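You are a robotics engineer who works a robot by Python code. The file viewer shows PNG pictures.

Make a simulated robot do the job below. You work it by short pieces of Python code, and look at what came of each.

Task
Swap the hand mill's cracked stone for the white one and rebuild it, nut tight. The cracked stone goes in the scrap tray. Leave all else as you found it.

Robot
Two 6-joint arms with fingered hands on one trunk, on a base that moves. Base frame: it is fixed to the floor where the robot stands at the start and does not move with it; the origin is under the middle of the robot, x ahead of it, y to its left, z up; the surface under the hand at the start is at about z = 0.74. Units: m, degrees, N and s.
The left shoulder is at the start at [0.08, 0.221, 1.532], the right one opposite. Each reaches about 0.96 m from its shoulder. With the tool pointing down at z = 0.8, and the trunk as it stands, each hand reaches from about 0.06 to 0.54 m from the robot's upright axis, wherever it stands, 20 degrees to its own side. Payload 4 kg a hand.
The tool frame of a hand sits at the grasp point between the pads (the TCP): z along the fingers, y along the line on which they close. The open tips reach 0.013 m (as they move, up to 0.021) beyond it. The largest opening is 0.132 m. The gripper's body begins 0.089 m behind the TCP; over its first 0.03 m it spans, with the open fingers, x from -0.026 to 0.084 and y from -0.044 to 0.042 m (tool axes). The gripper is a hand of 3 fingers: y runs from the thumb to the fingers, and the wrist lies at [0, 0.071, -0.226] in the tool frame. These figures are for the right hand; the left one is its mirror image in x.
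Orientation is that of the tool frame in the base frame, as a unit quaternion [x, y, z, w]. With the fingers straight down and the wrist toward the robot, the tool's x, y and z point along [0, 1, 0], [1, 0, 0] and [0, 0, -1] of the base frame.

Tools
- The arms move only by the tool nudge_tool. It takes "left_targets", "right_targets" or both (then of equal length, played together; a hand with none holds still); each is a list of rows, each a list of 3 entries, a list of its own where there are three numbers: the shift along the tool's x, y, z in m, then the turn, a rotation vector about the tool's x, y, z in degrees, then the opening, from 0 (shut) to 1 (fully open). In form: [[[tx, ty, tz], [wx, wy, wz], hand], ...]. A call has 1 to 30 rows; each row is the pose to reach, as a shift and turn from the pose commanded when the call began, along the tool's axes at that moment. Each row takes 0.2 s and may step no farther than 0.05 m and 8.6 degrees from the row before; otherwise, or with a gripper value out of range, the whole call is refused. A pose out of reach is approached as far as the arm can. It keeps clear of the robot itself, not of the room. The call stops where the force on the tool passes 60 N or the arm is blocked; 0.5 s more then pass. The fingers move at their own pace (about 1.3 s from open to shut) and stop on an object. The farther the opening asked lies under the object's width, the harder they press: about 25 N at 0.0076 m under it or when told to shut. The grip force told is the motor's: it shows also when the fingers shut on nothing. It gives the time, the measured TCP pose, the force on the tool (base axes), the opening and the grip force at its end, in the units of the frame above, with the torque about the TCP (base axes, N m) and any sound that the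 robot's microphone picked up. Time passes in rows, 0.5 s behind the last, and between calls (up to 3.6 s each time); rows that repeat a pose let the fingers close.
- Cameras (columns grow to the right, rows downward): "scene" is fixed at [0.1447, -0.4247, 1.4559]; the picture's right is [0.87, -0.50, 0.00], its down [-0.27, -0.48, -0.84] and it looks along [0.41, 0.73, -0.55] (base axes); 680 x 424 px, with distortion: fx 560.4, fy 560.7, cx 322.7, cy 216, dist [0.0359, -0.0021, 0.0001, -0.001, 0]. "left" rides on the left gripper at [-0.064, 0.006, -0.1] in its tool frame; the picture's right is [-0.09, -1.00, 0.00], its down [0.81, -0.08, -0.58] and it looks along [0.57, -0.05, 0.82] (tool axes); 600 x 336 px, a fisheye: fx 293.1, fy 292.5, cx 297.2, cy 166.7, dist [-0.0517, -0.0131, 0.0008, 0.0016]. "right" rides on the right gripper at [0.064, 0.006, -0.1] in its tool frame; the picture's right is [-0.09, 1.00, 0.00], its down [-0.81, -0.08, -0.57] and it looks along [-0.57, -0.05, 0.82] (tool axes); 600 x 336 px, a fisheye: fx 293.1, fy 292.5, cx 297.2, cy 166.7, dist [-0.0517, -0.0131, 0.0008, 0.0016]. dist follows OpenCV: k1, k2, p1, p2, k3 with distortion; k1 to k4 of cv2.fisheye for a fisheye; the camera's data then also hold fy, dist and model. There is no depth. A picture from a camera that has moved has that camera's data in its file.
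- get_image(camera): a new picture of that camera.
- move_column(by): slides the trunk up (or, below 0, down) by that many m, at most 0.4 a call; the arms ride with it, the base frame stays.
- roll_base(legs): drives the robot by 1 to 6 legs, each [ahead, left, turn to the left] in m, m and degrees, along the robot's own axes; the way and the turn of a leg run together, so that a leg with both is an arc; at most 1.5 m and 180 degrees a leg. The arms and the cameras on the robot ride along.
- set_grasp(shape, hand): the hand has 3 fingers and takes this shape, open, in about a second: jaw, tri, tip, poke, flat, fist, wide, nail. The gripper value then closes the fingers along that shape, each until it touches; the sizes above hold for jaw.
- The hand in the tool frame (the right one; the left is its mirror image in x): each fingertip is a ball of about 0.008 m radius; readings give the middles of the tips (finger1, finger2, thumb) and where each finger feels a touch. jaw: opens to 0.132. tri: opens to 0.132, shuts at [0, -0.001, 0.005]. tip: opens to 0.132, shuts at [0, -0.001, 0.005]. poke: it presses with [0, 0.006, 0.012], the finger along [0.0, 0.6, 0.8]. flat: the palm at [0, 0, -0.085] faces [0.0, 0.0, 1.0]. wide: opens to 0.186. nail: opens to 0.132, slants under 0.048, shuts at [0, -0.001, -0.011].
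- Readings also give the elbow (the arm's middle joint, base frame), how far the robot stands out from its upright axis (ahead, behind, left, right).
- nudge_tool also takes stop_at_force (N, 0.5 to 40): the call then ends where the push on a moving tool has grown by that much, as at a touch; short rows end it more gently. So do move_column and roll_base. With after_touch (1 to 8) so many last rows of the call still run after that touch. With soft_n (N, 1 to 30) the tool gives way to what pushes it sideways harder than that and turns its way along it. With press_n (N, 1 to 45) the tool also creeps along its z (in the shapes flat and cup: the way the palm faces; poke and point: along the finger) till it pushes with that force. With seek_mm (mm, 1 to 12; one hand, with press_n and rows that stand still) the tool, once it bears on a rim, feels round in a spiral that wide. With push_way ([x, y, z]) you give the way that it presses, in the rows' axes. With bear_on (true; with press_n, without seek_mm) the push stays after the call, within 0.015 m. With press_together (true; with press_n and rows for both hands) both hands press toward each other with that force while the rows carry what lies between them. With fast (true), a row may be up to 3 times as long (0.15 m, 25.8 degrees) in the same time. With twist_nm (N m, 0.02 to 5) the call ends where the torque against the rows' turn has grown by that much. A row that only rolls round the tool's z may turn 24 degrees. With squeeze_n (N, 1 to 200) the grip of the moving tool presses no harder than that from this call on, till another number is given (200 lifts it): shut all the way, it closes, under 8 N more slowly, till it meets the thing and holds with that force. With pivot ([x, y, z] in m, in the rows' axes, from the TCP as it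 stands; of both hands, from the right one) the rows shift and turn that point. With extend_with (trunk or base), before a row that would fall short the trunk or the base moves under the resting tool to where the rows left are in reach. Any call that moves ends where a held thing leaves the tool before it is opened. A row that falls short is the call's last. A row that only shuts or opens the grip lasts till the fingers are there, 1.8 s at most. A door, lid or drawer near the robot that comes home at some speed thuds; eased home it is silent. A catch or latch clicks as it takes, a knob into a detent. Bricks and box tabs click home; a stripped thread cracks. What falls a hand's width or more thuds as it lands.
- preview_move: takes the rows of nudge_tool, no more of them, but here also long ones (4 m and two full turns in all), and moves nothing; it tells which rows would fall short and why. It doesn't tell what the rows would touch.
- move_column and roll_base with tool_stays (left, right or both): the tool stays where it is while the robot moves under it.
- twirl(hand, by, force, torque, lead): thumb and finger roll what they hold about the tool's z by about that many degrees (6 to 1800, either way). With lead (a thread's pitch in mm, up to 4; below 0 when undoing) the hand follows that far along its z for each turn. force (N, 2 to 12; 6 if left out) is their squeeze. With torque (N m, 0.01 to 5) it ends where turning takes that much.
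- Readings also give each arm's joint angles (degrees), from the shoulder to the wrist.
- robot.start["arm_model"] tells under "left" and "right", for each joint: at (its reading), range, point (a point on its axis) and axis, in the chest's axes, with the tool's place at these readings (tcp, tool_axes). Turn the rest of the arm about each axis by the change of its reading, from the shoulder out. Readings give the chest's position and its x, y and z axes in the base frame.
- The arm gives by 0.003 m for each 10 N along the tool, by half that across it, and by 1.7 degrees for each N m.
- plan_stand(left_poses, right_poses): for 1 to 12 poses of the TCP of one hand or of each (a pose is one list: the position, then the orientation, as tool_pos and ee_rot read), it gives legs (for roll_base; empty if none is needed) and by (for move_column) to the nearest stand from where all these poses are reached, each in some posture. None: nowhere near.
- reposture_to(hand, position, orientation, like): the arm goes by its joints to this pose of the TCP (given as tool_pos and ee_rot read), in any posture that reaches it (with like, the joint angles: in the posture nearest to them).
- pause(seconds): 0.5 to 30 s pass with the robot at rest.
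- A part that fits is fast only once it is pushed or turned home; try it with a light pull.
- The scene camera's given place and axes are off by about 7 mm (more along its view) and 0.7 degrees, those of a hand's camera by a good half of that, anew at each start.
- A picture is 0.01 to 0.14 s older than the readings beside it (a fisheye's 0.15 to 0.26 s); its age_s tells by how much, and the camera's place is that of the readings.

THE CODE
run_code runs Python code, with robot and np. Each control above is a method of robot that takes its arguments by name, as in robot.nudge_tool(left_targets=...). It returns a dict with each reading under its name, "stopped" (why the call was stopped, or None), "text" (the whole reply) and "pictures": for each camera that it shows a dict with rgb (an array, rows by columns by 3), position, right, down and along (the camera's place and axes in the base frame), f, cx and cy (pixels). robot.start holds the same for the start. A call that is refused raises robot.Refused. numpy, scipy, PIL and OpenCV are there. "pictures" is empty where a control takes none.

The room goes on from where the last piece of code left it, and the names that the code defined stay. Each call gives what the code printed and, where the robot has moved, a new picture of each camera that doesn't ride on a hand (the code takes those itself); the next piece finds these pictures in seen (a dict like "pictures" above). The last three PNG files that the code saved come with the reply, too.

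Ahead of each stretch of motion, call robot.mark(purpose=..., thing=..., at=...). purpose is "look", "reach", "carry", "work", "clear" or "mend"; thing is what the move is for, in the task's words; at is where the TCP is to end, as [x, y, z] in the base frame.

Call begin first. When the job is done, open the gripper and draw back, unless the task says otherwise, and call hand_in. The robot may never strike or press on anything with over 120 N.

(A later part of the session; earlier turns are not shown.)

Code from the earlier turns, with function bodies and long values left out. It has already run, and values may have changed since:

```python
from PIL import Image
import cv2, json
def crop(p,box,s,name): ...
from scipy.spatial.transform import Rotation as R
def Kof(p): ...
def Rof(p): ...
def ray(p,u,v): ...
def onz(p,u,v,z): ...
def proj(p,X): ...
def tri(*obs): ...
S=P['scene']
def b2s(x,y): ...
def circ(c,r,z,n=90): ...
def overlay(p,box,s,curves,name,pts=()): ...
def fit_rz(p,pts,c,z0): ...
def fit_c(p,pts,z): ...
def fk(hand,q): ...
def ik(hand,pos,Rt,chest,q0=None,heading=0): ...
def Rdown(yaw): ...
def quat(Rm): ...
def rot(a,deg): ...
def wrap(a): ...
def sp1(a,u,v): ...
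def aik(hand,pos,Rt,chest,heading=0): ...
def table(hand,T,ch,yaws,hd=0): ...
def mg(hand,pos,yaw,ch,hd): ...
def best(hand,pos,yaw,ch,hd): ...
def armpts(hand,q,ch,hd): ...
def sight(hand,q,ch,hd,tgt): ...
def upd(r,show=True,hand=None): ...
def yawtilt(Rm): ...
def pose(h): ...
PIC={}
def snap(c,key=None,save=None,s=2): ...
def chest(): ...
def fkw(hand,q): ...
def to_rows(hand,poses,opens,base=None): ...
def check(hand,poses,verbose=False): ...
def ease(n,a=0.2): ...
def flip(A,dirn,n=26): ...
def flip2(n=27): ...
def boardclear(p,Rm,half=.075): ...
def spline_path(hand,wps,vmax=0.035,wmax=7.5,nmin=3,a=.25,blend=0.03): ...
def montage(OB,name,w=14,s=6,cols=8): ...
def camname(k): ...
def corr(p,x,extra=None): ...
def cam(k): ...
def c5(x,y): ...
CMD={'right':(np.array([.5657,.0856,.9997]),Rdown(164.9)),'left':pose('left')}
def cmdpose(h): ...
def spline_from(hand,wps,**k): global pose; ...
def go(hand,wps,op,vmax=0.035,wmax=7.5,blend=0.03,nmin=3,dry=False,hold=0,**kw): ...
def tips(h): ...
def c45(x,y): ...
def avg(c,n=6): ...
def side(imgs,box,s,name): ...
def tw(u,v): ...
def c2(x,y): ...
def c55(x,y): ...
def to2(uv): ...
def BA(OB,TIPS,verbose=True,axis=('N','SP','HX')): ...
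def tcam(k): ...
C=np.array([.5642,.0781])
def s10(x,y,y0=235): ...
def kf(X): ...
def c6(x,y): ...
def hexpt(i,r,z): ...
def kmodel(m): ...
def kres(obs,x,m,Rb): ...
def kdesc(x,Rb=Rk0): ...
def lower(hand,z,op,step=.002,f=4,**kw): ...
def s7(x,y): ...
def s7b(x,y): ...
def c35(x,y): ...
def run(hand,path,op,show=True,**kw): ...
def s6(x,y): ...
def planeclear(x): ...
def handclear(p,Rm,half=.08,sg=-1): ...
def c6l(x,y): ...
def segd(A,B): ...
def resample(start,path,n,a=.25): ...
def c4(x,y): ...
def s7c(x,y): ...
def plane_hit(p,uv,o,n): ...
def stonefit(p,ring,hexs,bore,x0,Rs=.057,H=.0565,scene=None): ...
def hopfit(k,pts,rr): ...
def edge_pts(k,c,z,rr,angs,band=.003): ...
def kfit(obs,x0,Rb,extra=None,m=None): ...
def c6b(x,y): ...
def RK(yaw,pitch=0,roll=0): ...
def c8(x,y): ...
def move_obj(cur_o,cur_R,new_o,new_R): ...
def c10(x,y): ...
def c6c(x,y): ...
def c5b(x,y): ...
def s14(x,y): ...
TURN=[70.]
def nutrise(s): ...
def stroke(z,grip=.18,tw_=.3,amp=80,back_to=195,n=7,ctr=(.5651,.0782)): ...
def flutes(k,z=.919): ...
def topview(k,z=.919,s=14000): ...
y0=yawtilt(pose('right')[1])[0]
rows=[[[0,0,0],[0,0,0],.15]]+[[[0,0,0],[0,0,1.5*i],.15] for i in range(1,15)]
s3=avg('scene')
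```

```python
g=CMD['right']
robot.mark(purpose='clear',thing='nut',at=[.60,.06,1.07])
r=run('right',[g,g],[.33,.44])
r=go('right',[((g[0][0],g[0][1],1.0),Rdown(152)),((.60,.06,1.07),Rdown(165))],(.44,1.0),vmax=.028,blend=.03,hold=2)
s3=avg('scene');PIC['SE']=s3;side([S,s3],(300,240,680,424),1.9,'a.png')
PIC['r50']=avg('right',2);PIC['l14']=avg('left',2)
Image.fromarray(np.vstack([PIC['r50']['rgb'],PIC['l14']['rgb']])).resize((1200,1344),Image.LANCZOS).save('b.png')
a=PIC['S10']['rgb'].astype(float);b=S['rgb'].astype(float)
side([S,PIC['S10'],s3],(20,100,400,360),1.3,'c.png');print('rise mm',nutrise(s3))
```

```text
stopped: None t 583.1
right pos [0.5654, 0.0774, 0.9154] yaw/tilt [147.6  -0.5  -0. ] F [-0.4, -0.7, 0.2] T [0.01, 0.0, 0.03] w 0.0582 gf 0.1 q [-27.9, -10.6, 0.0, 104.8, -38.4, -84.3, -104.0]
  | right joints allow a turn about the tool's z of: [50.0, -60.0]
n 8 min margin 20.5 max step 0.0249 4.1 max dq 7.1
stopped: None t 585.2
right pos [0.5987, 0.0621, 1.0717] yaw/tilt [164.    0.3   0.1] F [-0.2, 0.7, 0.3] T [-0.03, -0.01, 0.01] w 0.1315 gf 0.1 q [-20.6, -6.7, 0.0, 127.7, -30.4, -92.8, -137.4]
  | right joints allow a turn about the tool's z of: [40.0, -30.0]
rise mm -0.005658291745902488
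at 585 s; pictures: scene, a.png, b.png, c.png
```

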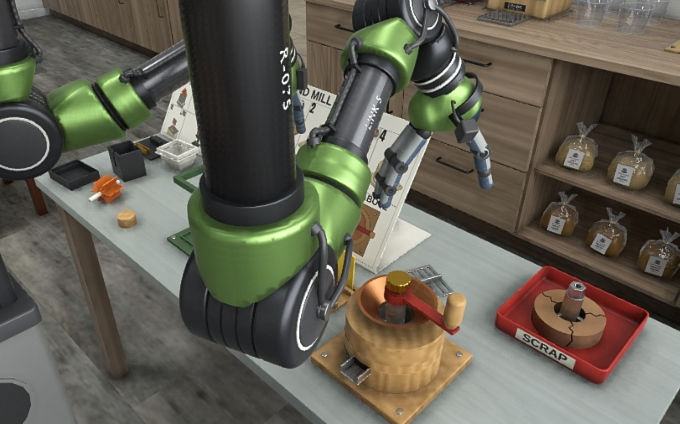

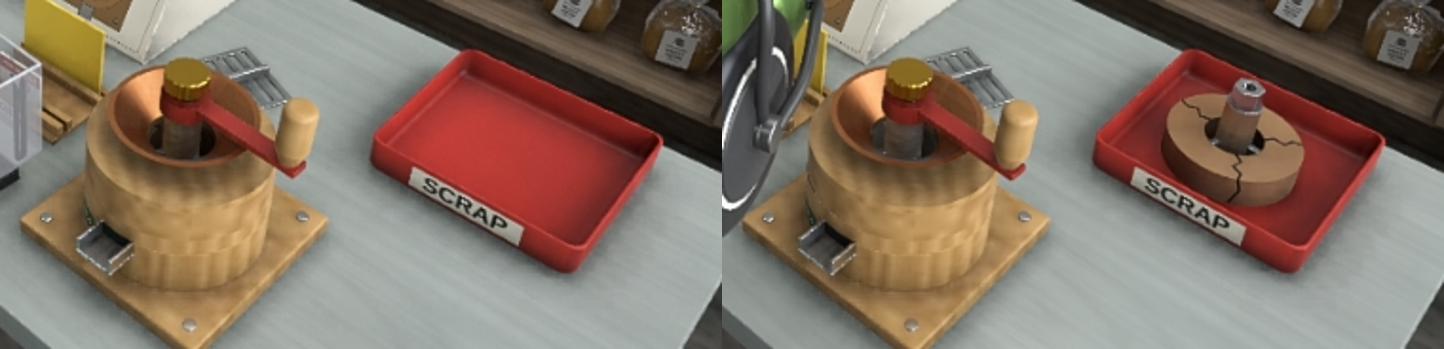

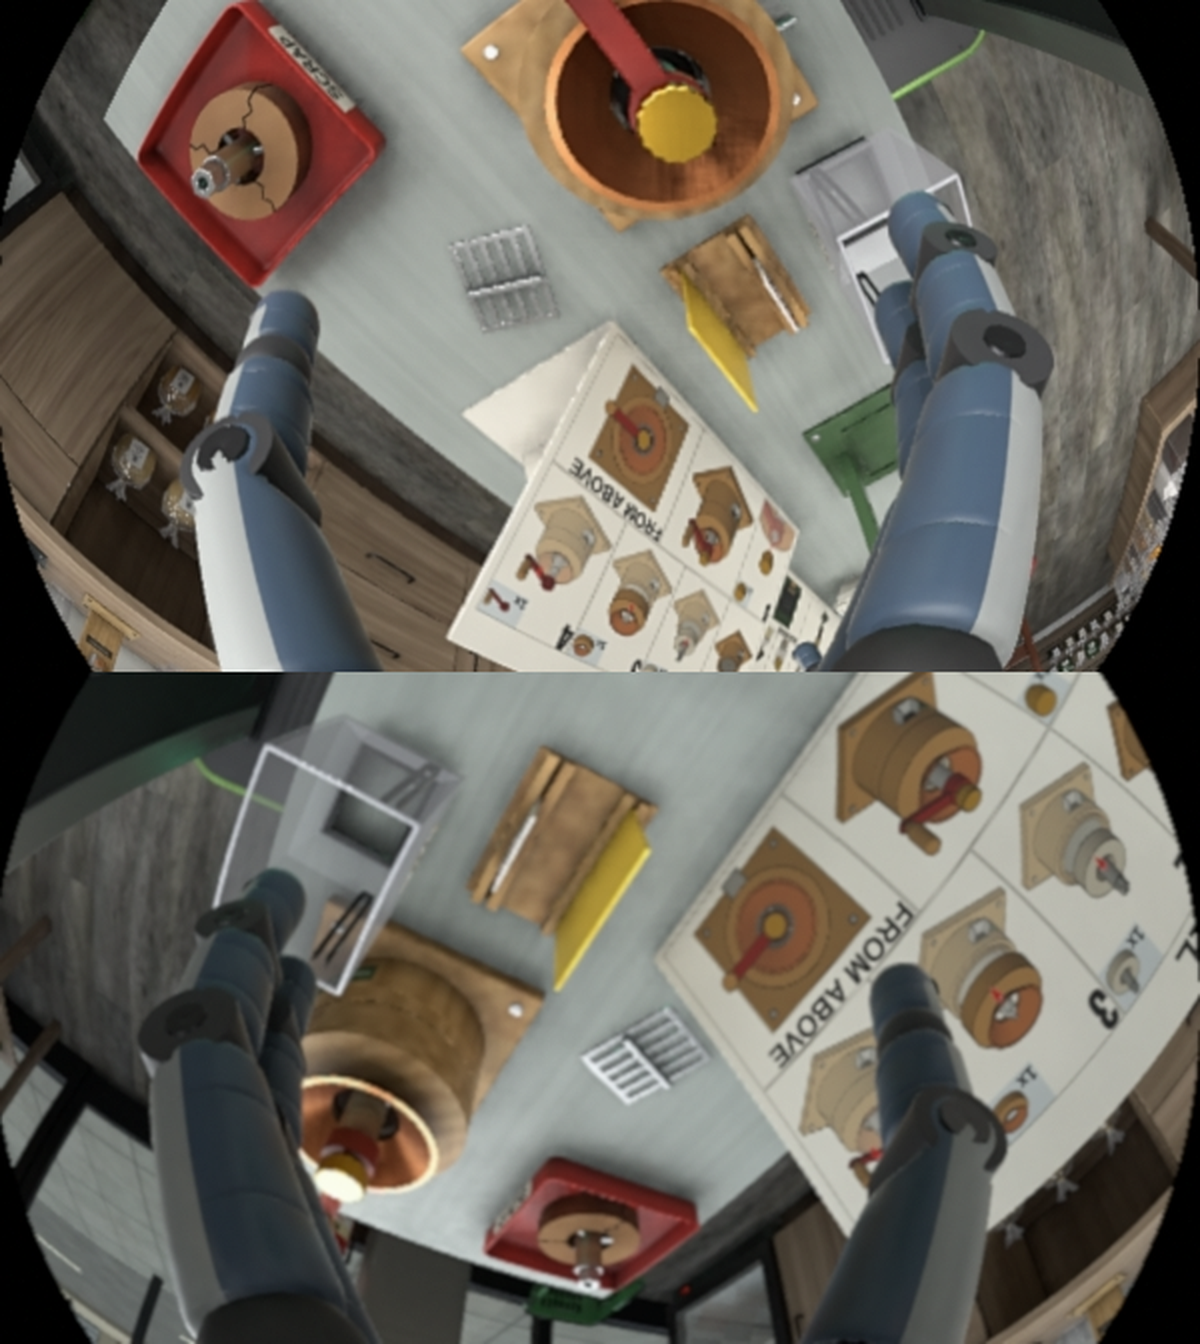

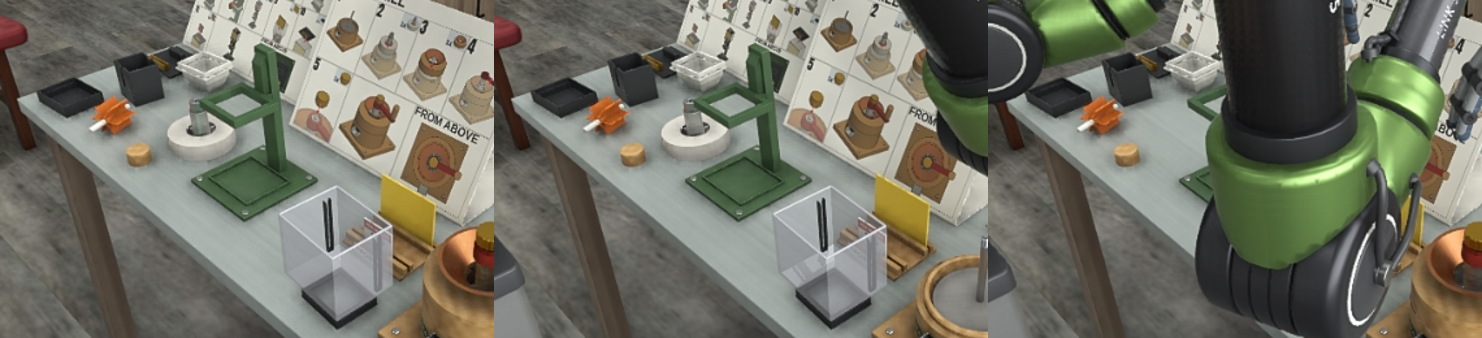

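```python
side([S,PIC['SE']],(330,262,465,400),5.2,'a.png')
for k in('r4','r50'):
    p=cam(k);im=cv2.GaussianBlur(p['rgb'].astype(np.float32),(0,0),.7);out=[]
    for a in np.radians(np.arange(-20,200,6)):
        rs=np.linspace(.052,.0585,41);uv=proj(p,np.c_[C[0]+rs*np.cos(a),C[1]+rs*np.sin(a),np.full(41,.8785)]).astype(np.float32)
        if uv.min()<2: continue
        v=cv2.remap(im,uv[:,0:1],uv[:,1:2],cv2.INTER_CUBIC)[:,0];out.append(uv[np.linalg.norm(v[2:]-v[:-2],axis=1).argmax()+1])
    print(k,fit_c(p,out,.8785))
def shift(box):
    a=cv2.cvtColor(S['rgb'][box[1]:box[3],box[0]:box[2]],cv2.COLOR_RGB2GRAY).astype(np.float32);b=cv2.cvtColor(PIC['SE']['rgb'][box[1]:box[3],box[0]:box[2]],cv2.COLOR_RGB2GRAY).astype(np.float32)
    return np.round(cv2.findTransformECC(a,b,np.eye(2,3,dtype=np.float32),cv2.MOTION_TRANSLATION)[1][:,2],2)
for n,b in dict(rim_left=(352,280,380,312),rim_front=(375,318,420,334),rim_far=(368,268,388,284),plate=(312,345,335,370),tray=(495,305,530,345)).items(): print(n,shift(b))
```

```text
r4 (array([0.5653, 0.0782, 0.0556]), np.float64(0.002927232749220278))
r50 (array([0.5662, 0.0774, 0.0556]), np.float64(0.003861724478208435))
rim_left [0.29 0.15]
rim_front [ 0.6  -0.19]
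rim_far [0.17 0.1 ]
plate [0.29 0.51]
tray [-0.15 -0.08]
at 585 s; pictures: a.png
```

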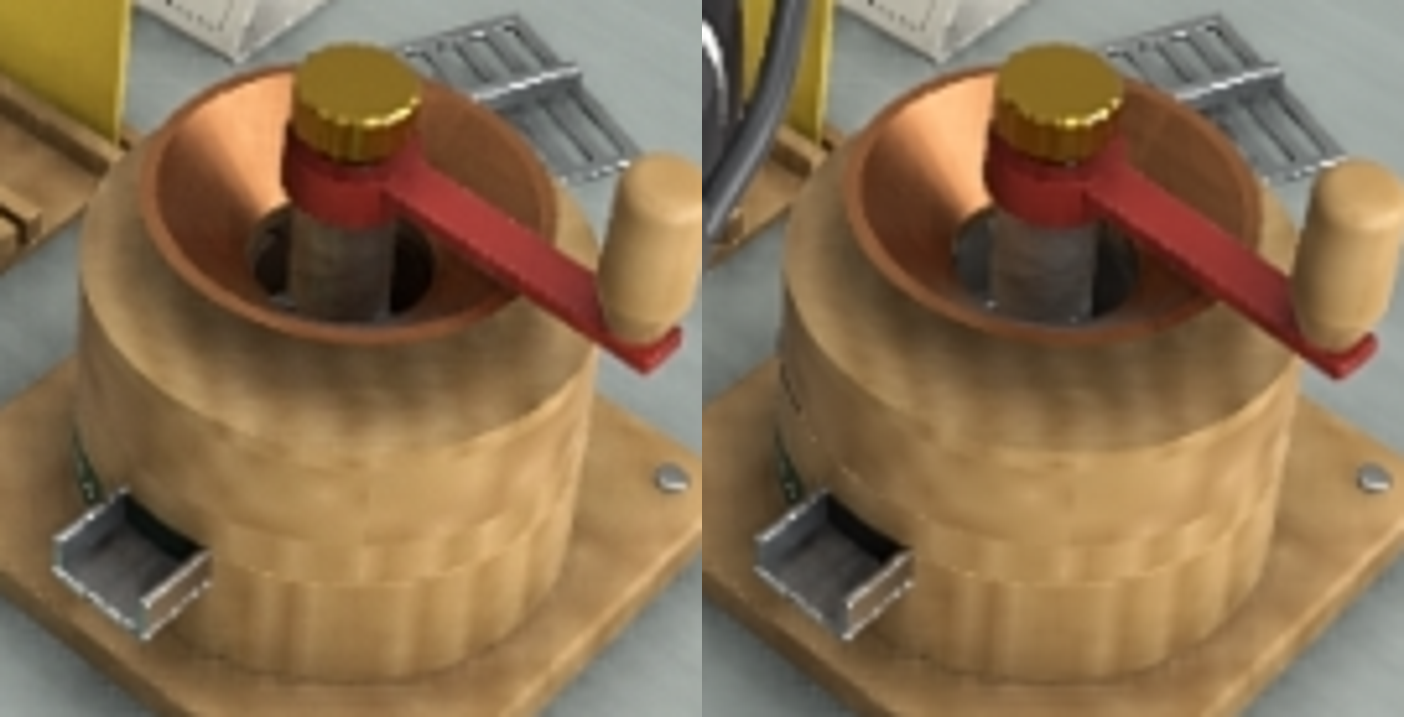

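Request:
hand_in()

```text
Handed in.
```

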